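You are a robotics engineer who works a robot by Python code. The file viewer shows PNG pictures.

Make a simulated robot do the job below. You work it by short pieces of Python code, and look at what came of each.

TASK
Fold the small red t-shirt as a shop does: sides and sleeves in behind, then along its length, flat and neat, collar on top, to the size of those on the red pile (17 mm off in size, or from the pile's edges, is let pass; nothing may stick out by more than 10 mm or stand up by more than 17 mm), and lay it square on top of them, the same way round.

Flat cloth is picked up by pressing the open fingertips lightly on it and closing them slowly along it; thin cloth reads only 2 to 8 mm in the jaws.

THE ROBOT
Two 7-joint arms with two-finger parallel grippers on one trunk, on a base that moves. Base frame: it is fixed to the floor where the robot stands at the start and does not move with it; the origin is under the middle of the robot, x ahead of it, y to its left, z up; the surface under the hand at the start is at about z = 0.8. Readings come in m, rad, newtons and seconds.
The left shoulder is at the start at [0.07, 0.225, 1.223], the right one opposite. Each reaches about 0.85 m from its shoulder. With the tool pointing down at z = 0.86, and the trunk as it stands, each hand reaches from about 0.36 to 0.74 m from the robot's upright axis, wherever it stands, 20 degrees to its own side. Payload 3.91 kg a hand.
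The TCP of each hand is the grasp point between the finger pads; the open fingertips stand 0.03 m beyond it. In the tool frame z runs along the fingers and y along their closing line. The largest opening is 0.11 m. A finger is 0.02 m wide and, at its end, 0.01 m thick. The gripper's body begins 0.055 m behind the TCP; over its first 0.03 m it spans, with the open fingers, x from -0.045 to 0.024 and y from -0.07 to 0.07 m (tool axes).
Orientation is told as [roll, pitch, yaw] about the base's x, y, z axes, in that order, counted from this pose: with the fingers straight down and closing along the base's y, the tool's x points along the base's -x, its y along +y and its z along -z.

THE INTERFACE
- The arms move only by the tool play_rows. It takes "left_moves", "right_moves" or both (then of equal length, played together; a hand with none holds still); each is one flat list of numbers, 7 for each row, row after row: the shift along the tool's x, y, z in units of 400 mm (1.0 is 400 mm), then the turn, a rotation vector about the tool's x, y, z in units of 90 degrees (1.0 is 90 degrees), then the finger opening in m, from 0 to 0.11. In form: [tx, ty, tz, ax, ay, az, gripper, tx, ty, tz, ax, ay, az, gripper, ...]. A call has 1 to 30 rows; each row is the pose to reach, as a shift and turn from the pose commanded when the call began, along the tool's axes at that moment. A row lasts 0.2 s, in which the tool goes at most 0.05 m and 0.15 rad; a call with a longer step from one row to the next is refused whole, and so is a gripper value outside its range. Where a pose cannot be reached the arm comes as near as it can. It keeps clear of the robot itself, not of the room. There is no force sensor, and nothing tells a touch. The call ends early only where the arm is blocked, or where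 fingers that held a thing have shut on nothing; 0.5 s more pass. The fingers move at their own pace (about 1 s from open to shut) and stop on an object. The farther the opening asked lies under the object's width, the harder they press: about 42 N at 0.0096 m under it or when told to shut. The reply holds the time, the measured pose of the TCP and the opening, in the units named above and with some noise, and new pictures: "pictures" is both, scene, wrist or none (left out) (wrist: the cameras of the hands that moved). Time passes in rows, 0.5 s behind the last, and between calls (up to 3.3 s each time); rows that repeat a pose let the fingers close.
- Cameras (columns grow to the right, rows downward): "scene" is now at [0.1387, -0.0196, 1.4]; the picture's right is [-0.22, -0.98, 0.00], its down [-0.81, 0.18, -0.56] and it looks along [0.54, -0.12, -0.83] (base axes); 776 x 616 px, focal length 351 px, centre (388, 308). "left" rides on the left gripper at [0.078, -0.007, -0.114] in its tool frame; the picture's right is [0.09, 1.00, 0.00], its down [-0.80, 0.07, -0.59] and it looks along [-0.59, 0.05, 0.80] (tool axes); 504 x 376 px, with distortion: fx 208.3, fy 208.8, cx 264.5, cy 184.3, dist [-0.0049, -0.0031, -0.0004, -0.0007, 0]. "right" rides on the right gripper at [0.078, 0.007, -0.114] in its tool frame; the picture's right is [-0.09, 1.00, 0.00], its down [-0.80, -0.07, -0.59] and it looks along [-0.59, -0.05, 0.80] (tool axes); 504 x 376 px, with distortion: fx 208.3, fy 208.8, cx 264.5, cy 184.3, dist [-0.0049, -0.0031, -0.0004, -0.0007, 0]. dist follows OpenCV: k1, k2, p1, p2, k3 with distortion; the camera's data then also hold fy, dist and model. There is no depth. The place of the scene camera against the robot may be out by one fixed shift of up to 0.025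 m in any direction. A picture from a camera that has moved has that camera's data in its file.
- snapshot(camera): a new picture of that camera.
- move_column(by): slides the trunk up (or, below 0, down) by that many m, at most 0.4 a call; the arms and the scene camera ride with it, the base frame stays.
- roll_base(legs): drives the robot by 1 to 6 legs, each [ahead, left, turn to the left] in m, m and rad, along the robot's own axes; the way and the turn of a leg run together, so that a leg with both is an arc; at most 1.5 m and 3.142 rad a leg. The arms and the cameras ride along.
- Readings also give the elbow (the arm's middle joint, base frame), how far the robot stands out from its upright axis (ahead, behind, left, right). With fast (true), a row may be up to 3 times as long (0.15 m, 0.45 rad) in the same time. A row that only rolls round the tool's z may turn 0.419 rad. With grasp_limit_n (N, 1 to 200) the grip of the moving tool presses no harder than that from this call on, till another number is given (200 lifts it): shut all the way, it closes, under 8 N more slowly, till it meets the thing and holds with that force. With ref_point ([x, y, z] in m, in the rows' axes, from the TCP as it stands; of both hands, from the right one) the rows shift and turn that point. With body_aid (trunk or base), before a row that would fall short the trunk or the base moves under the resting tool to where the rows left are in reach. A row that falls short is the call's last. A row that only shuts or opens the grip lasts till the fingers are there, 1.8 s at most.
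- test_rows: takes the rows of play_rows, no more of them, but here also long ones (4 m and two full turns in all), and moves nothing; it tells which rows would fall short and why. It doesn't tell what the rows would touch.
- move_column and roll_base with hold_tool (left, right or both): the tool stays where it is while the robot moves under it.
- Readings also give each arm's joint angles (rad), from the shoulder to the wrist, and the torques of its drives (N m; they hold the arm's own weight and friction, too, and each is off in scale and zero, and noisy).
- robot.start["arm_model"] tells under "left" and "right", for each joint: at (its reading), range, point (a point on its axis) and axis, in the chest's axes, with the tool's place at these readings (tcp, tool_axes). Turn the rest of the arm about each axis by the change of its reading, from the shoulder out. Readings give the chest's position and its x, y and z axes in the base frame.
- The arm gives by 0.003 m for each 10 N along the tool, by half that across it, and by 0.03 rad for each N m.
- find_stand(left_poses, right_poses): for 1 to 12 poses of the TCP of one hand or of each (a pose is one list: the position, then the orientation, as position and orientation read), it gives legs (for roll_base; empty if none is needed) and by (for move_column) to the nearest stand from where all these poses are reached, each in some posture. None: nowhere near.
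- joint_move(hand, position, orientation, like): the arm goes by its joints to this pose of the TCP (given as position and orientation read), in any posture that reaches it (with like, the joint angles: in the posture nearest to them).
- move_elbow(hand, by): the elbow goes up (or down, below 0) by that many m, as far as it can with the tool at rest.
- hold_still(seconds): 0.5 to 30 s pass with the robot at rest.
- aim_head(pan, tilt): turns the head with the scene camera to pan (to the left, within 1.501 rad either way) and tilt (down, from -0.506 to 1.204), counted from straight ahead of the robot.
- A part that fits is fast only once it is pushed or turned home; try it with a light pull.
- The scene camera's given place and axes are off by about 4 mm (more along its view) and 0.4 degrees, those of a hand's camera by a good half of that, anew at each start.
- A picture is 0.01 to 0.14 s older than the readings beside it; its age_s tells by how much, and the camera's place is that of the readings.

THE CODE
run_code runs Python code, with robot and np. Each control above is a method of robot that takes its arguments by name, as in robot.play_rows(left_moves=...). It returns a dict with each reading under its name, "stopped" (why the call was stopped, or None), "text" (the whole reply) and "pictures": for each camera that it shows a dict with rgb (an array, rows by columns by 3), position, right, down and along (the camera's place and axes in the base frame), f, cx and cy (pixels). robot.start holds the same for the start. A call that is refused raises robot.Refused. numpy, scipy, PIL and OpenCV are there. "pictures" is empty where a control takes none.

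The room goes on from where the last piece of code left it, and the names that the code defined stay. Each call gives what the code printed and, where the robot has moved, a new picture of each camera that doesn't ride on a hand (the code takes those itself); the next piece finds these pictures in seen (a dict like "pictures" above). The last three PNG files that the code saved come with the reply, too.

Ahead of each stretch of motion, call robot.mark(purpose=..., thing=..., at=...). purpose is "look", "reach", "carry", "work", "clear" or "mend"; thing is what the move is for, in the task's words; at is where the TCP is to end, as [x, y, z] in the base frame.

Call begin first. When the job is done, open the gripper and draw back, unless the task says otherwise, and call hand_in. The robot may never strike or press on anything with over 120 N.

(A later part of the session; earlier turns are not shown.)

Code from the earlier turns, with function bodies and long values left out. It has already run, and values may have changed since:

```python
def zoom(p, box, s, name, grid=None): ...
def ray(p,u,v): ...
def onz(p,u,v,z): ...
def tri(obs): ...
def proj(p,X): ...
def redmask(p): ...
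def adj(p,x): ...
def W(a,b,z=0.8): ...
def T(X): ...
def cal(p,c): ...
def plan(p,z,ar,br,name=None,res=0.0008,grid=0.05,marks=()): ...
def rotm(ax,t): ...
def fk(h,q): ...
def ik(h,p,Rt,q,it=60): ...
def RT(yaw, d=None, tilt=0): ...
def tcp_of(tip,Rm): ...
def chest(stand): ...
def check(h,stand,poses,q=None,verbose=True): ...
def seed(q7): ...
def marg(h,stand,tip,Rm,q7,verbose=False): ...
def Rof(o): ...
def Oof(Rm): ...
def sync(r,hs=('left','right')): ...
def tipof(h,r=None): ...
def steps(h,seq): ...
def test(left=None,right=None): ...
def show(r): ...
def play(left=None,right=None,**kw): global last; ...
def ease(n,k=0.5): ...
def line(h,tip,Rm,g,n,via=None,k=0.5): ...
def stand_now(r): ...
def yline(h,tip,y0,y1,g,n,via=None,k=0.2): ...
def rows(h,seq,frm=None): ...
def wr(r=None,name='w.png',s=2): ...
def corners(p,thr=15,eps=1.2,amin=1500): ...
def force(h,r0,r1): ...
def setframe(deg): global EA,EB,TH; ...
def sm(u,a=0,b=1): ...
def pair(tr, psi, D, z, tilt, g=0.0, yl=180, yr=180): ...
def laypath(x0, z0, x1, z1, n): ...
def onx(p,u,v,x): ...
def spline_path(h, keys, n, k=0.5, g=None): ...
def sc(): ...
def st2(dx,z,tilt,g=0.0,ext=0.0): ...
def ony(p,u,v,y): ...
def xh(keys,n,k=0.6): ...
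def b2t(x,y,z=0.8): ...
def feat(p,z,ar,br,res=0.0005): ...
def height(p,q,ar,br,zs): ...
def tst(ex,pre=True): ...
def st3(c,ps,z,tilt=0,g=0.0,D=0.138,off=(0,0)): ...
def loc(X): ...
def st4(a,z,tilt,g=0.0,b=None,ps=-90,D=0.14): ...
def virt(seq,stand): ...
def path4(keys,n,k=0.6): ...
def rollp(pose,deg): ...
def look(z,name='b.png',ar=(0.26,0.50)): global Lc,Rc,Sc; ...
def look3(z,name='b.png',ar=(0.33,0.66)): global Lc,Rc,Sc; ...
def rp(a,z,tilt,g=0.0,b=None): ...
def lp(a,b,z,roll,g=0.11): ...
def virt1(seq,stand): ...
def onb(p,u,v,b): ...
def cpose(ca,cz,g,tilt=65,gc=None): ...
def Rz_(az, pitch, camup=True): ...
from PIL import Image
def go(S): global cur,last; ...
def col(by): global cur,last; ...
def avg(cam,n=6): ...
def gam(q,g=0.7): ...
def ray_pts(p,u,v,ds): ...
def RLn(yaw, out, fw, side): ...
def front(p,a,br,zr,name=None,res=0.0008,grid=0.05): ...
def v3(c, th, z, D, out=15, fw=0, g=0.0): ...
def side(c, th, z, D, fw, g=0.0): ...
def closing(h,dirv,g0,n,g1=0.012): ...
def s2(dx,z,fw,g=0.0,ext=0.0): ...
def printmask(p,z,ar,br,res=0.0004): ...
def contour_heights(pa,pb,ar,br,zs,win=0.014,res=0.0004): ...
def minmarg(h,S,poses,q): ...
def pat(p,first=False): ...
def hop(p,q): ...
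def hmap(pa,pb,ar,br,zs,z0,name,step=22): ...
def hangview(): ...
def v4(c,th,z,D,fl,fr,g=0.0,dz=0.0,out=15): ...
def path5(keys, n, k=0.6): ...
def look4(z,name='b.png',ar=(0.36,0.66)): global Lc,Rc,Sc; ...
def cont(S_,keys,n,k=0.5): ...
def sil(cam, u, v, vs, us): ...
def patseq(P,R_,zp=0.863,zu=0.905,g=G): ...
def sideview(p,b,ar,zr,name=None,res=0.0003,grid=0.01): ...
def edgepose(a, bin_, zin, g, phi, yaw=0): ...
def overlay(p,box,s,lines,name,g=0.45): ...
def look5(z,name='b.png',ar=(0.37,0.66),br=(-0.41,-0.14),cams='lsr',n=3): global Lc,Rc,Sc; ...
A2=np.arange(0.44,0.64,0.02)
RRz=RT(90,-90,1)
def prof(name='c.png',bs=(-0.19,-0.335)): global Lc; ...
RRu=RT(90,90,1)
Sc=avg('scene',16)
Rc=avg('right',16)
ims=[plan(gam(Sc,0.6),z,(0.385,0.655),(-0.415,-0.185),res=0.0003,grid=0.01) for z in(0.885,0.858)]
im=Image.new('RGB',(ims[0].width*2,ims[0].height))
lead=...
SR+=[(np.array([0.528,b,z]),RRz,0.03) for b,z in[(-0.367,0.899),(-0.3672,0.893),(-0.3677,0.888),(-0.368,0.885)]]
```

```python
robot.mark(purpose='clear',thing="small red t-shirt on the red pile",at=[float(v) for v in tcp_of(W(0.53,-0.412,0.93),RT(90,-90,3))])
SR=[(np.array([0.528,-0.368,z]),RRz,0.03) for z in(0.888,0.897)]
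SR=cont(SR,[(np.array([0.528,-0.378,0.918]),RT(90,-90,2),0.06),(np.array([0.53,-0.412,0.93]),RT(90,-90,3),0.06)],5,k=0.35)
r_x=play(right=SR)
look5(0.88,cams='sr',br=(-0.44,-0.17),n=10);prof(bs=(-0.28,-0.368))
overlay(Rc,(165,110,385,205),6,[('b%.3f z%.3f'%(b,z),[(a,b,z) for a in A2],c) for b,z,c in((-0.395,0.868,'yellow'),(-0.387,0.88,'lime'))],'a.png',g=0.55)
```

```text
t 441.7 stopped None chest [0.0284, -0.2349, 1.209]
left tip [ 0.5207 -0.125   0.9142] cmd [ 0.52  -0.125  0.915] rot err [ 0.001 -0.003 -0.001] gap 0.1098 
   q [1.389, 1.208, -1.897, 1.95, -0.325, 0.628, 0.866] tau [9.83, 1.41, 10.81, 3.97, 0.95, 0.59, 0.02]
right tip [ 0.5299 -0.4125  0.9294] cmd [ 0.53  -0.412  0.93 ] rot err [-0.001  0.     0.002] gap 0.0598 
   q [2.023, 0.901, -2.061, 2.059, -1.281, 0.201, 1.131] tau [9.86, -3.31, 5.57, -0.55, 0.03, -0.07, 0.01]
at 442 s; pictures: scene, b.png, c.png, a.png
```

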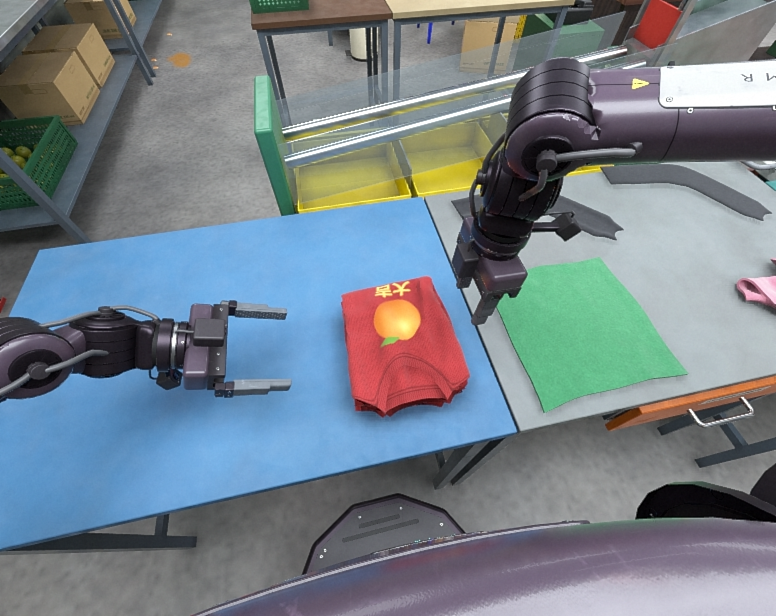

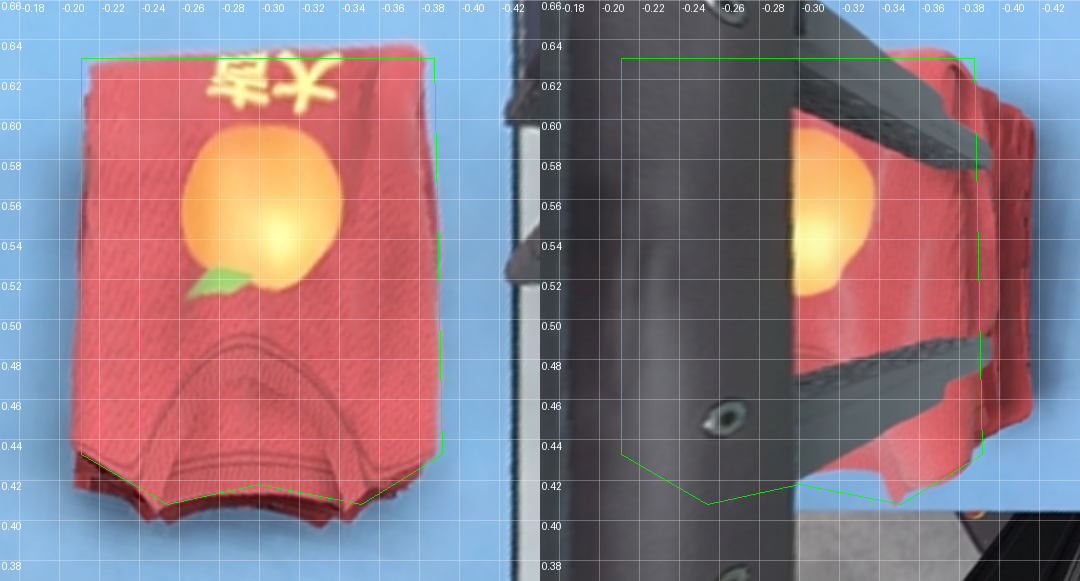

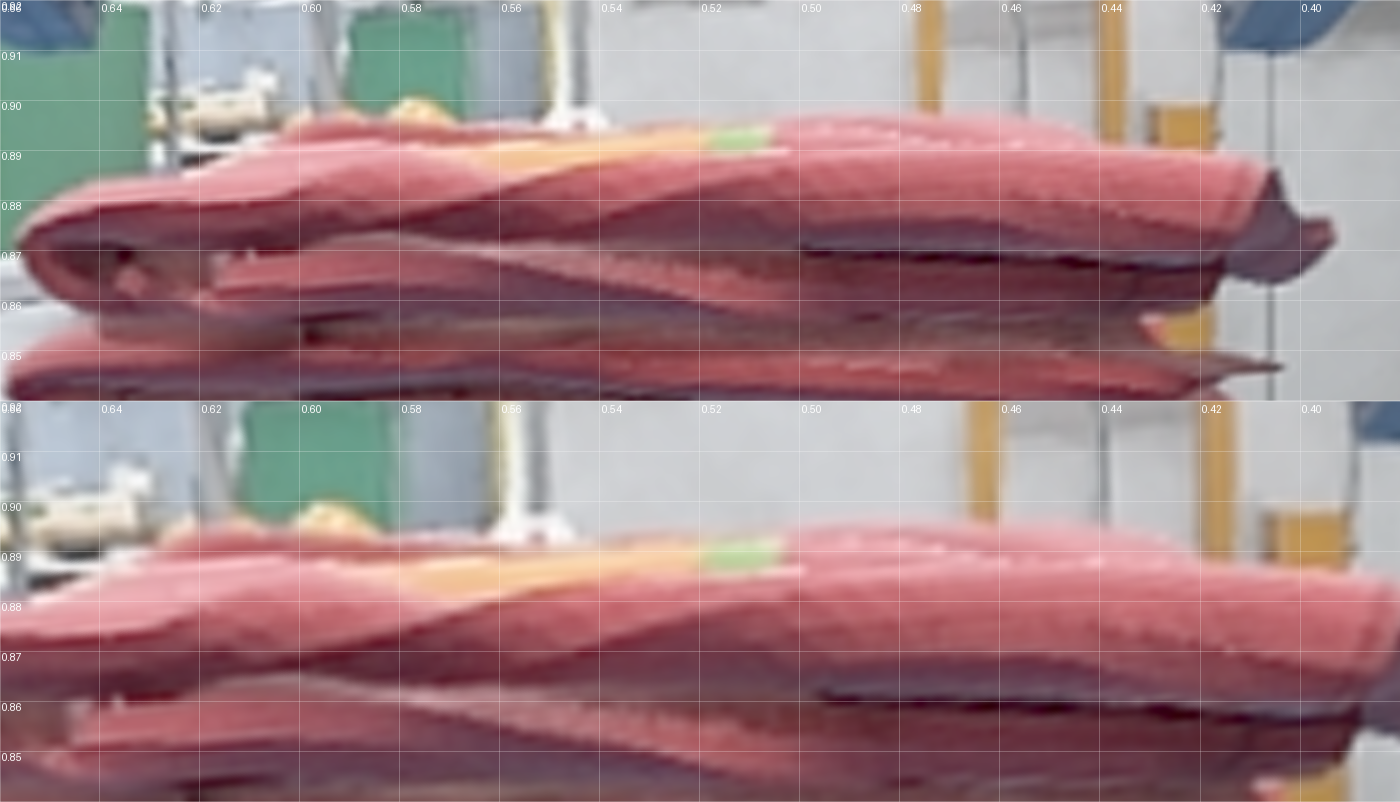

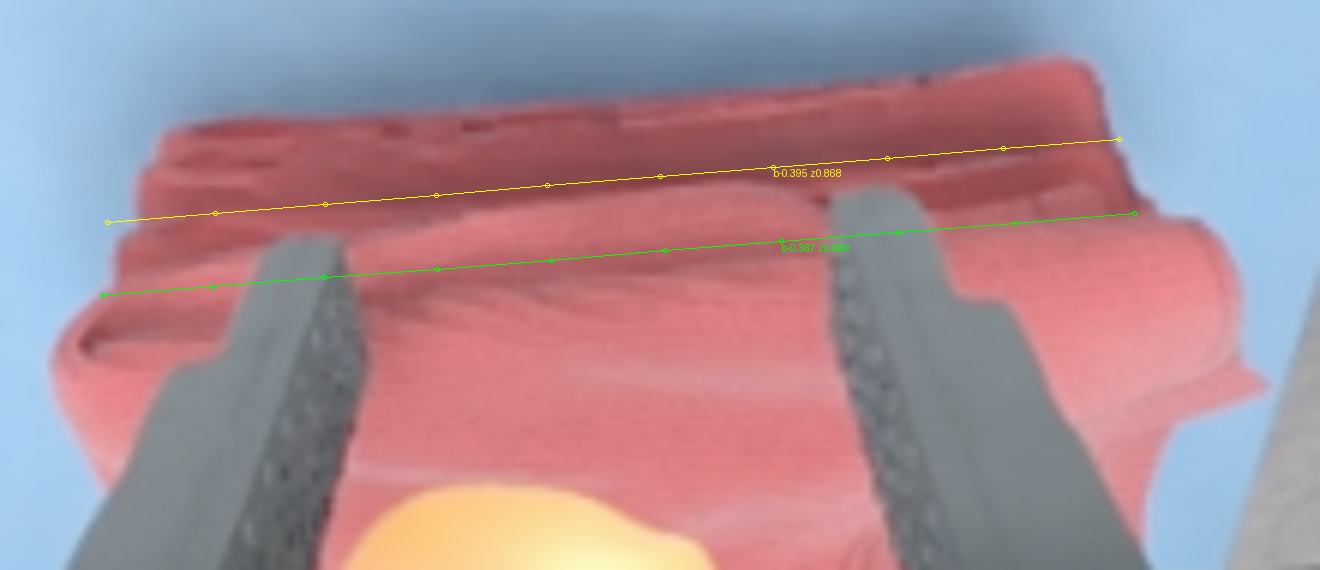

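```python
Sc_x=avg('scene',10)
robot.mark(purpose='clear',thing="small red t-shirt on the red pile",at=[float(v) for v in tcp_of(W(0.49,-0.48,1.01),RT(90,-90,12))])
SR=line('right',(0.49,-0.48,1.01),RT(90,-90,12),0.11,9)
SL=line('left',(0.50,-0.05,1.0),RT(-90,90,35),0.11,9)
test(left=SL,right=SR)
r_y=play(left=SL,right=SR)
Sc=avg('scene',10)
ims=[plan(gam(p,0.7),0.883,(0.385,0.655),(-0.415,-0.185),res=0.0004,grid=0.02) for p in(Sc_x,Sc)]
im=Image.new('RGB',(ims[0].width*2,ims[0].height));im.paste(ims[0],(0,0));im.paste(ims[1],(ims[0].width,0));im.save('a.png')
wr()
```

```text
{'left': (9, (np.float64(0.0169), 0.077)), 'right': (9, (np.float64(0.0163), 0.022))}
every row is in reach
t 444.0 stopped None chest [0.0277, -0.2351, 1.2082]
left tip [ 0.5009 -0.0496  0.9998] cmd [ 0.5  -0.05  1.  ] rot err [-0.004 -0.003  0.002] gap 0.1098 
   q [1.88, 1.307, -1.775, 2.175, -1.086, 0.49, 1.007] tau [8.55, -1.97, 10.56, -0.2, 0.76, 0.31, -0.01]
right tip [ 0.4902 -0.4801  1.0092] cmd [ 0.49 -0.48  1.01] rot err [-0.002 -0.001  0.002] gap 0.11 
   q [2.381, 1.286, -2.143, 2.162, -1.468, 0.426, 0.869] tau [7.3, -8.39, 5.59, -0.87, 0.21, 0.14, -0.01]
at 444 s; pictures: scene, a.png, w.png
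```

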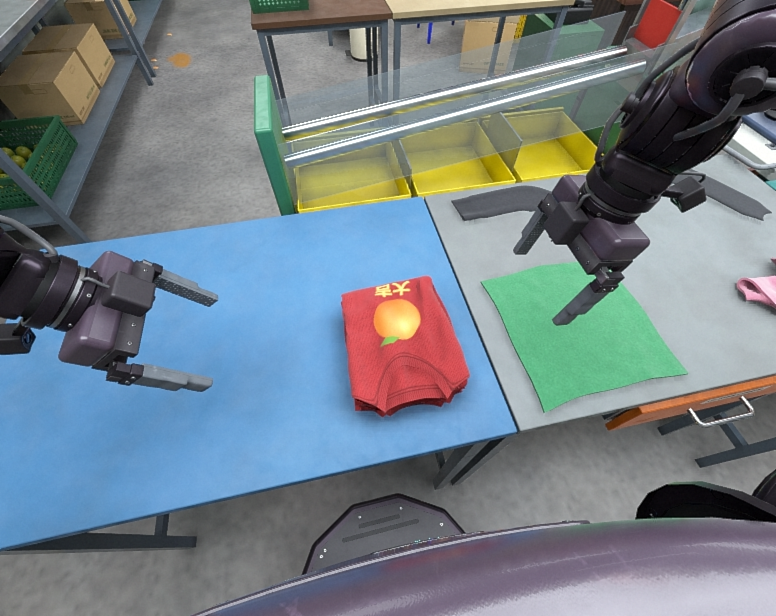

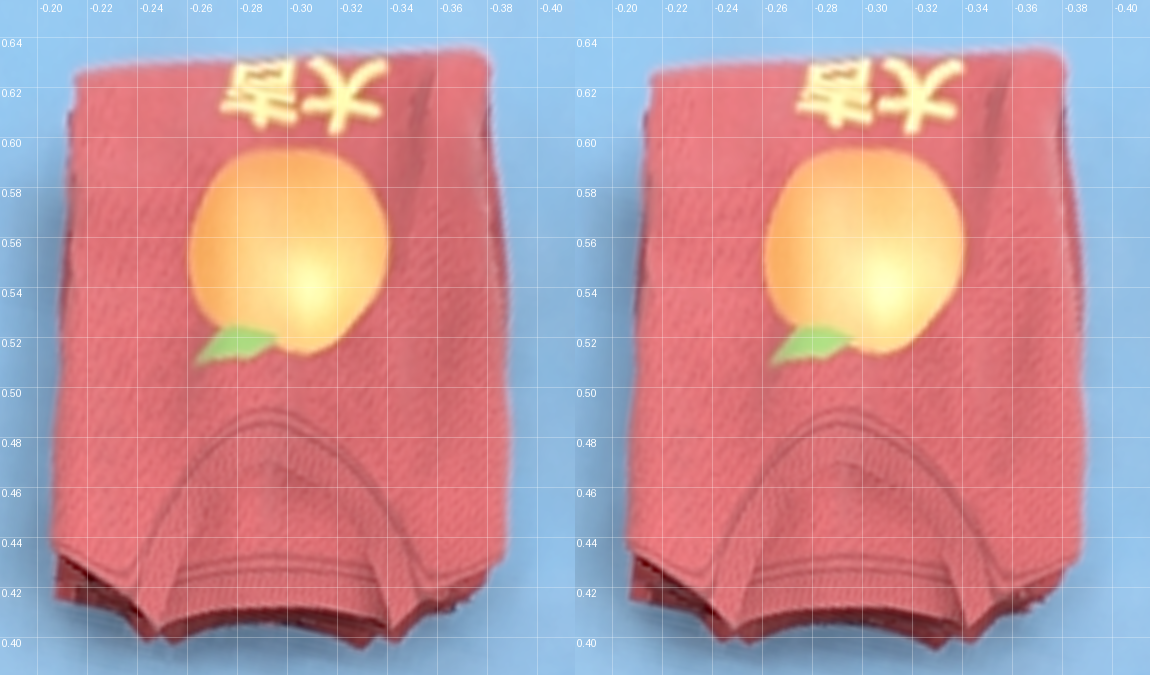

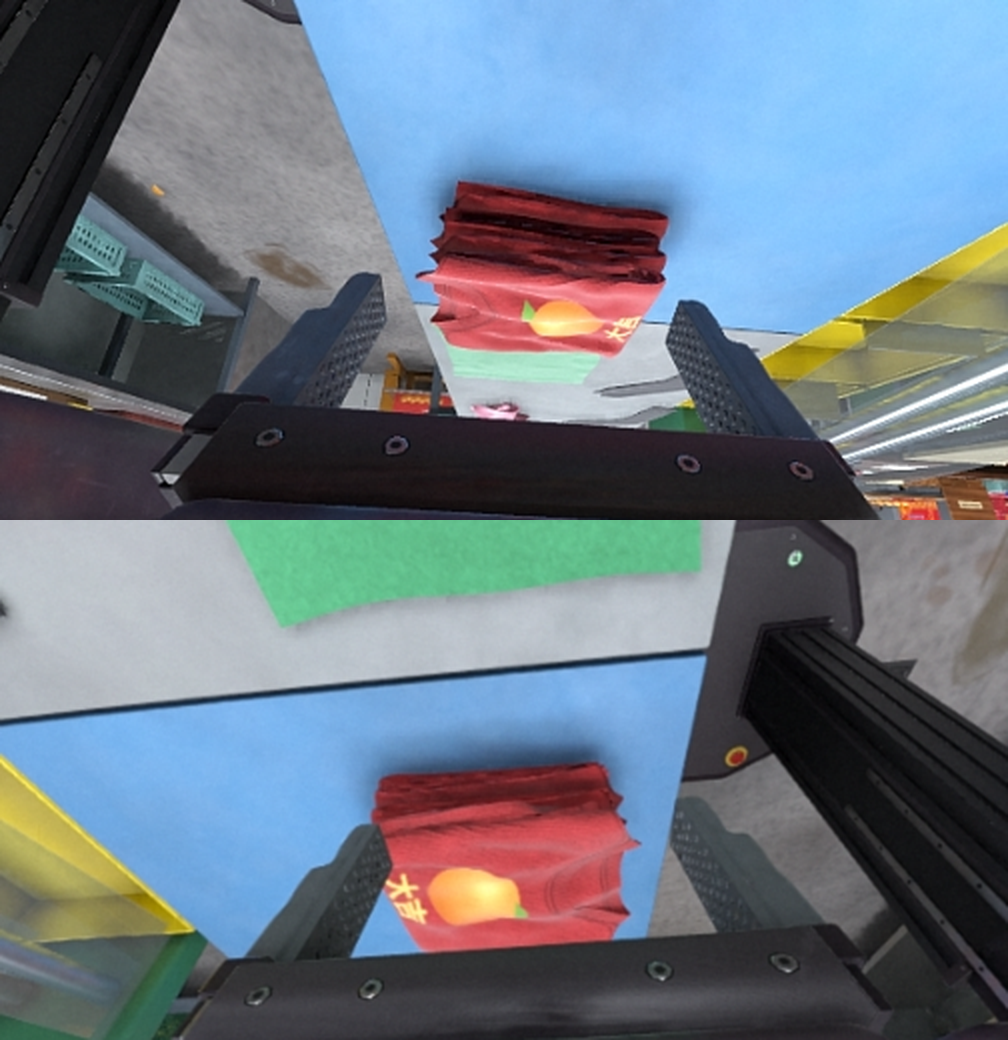

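Request:
hand_in()

```text
Handed in.
```

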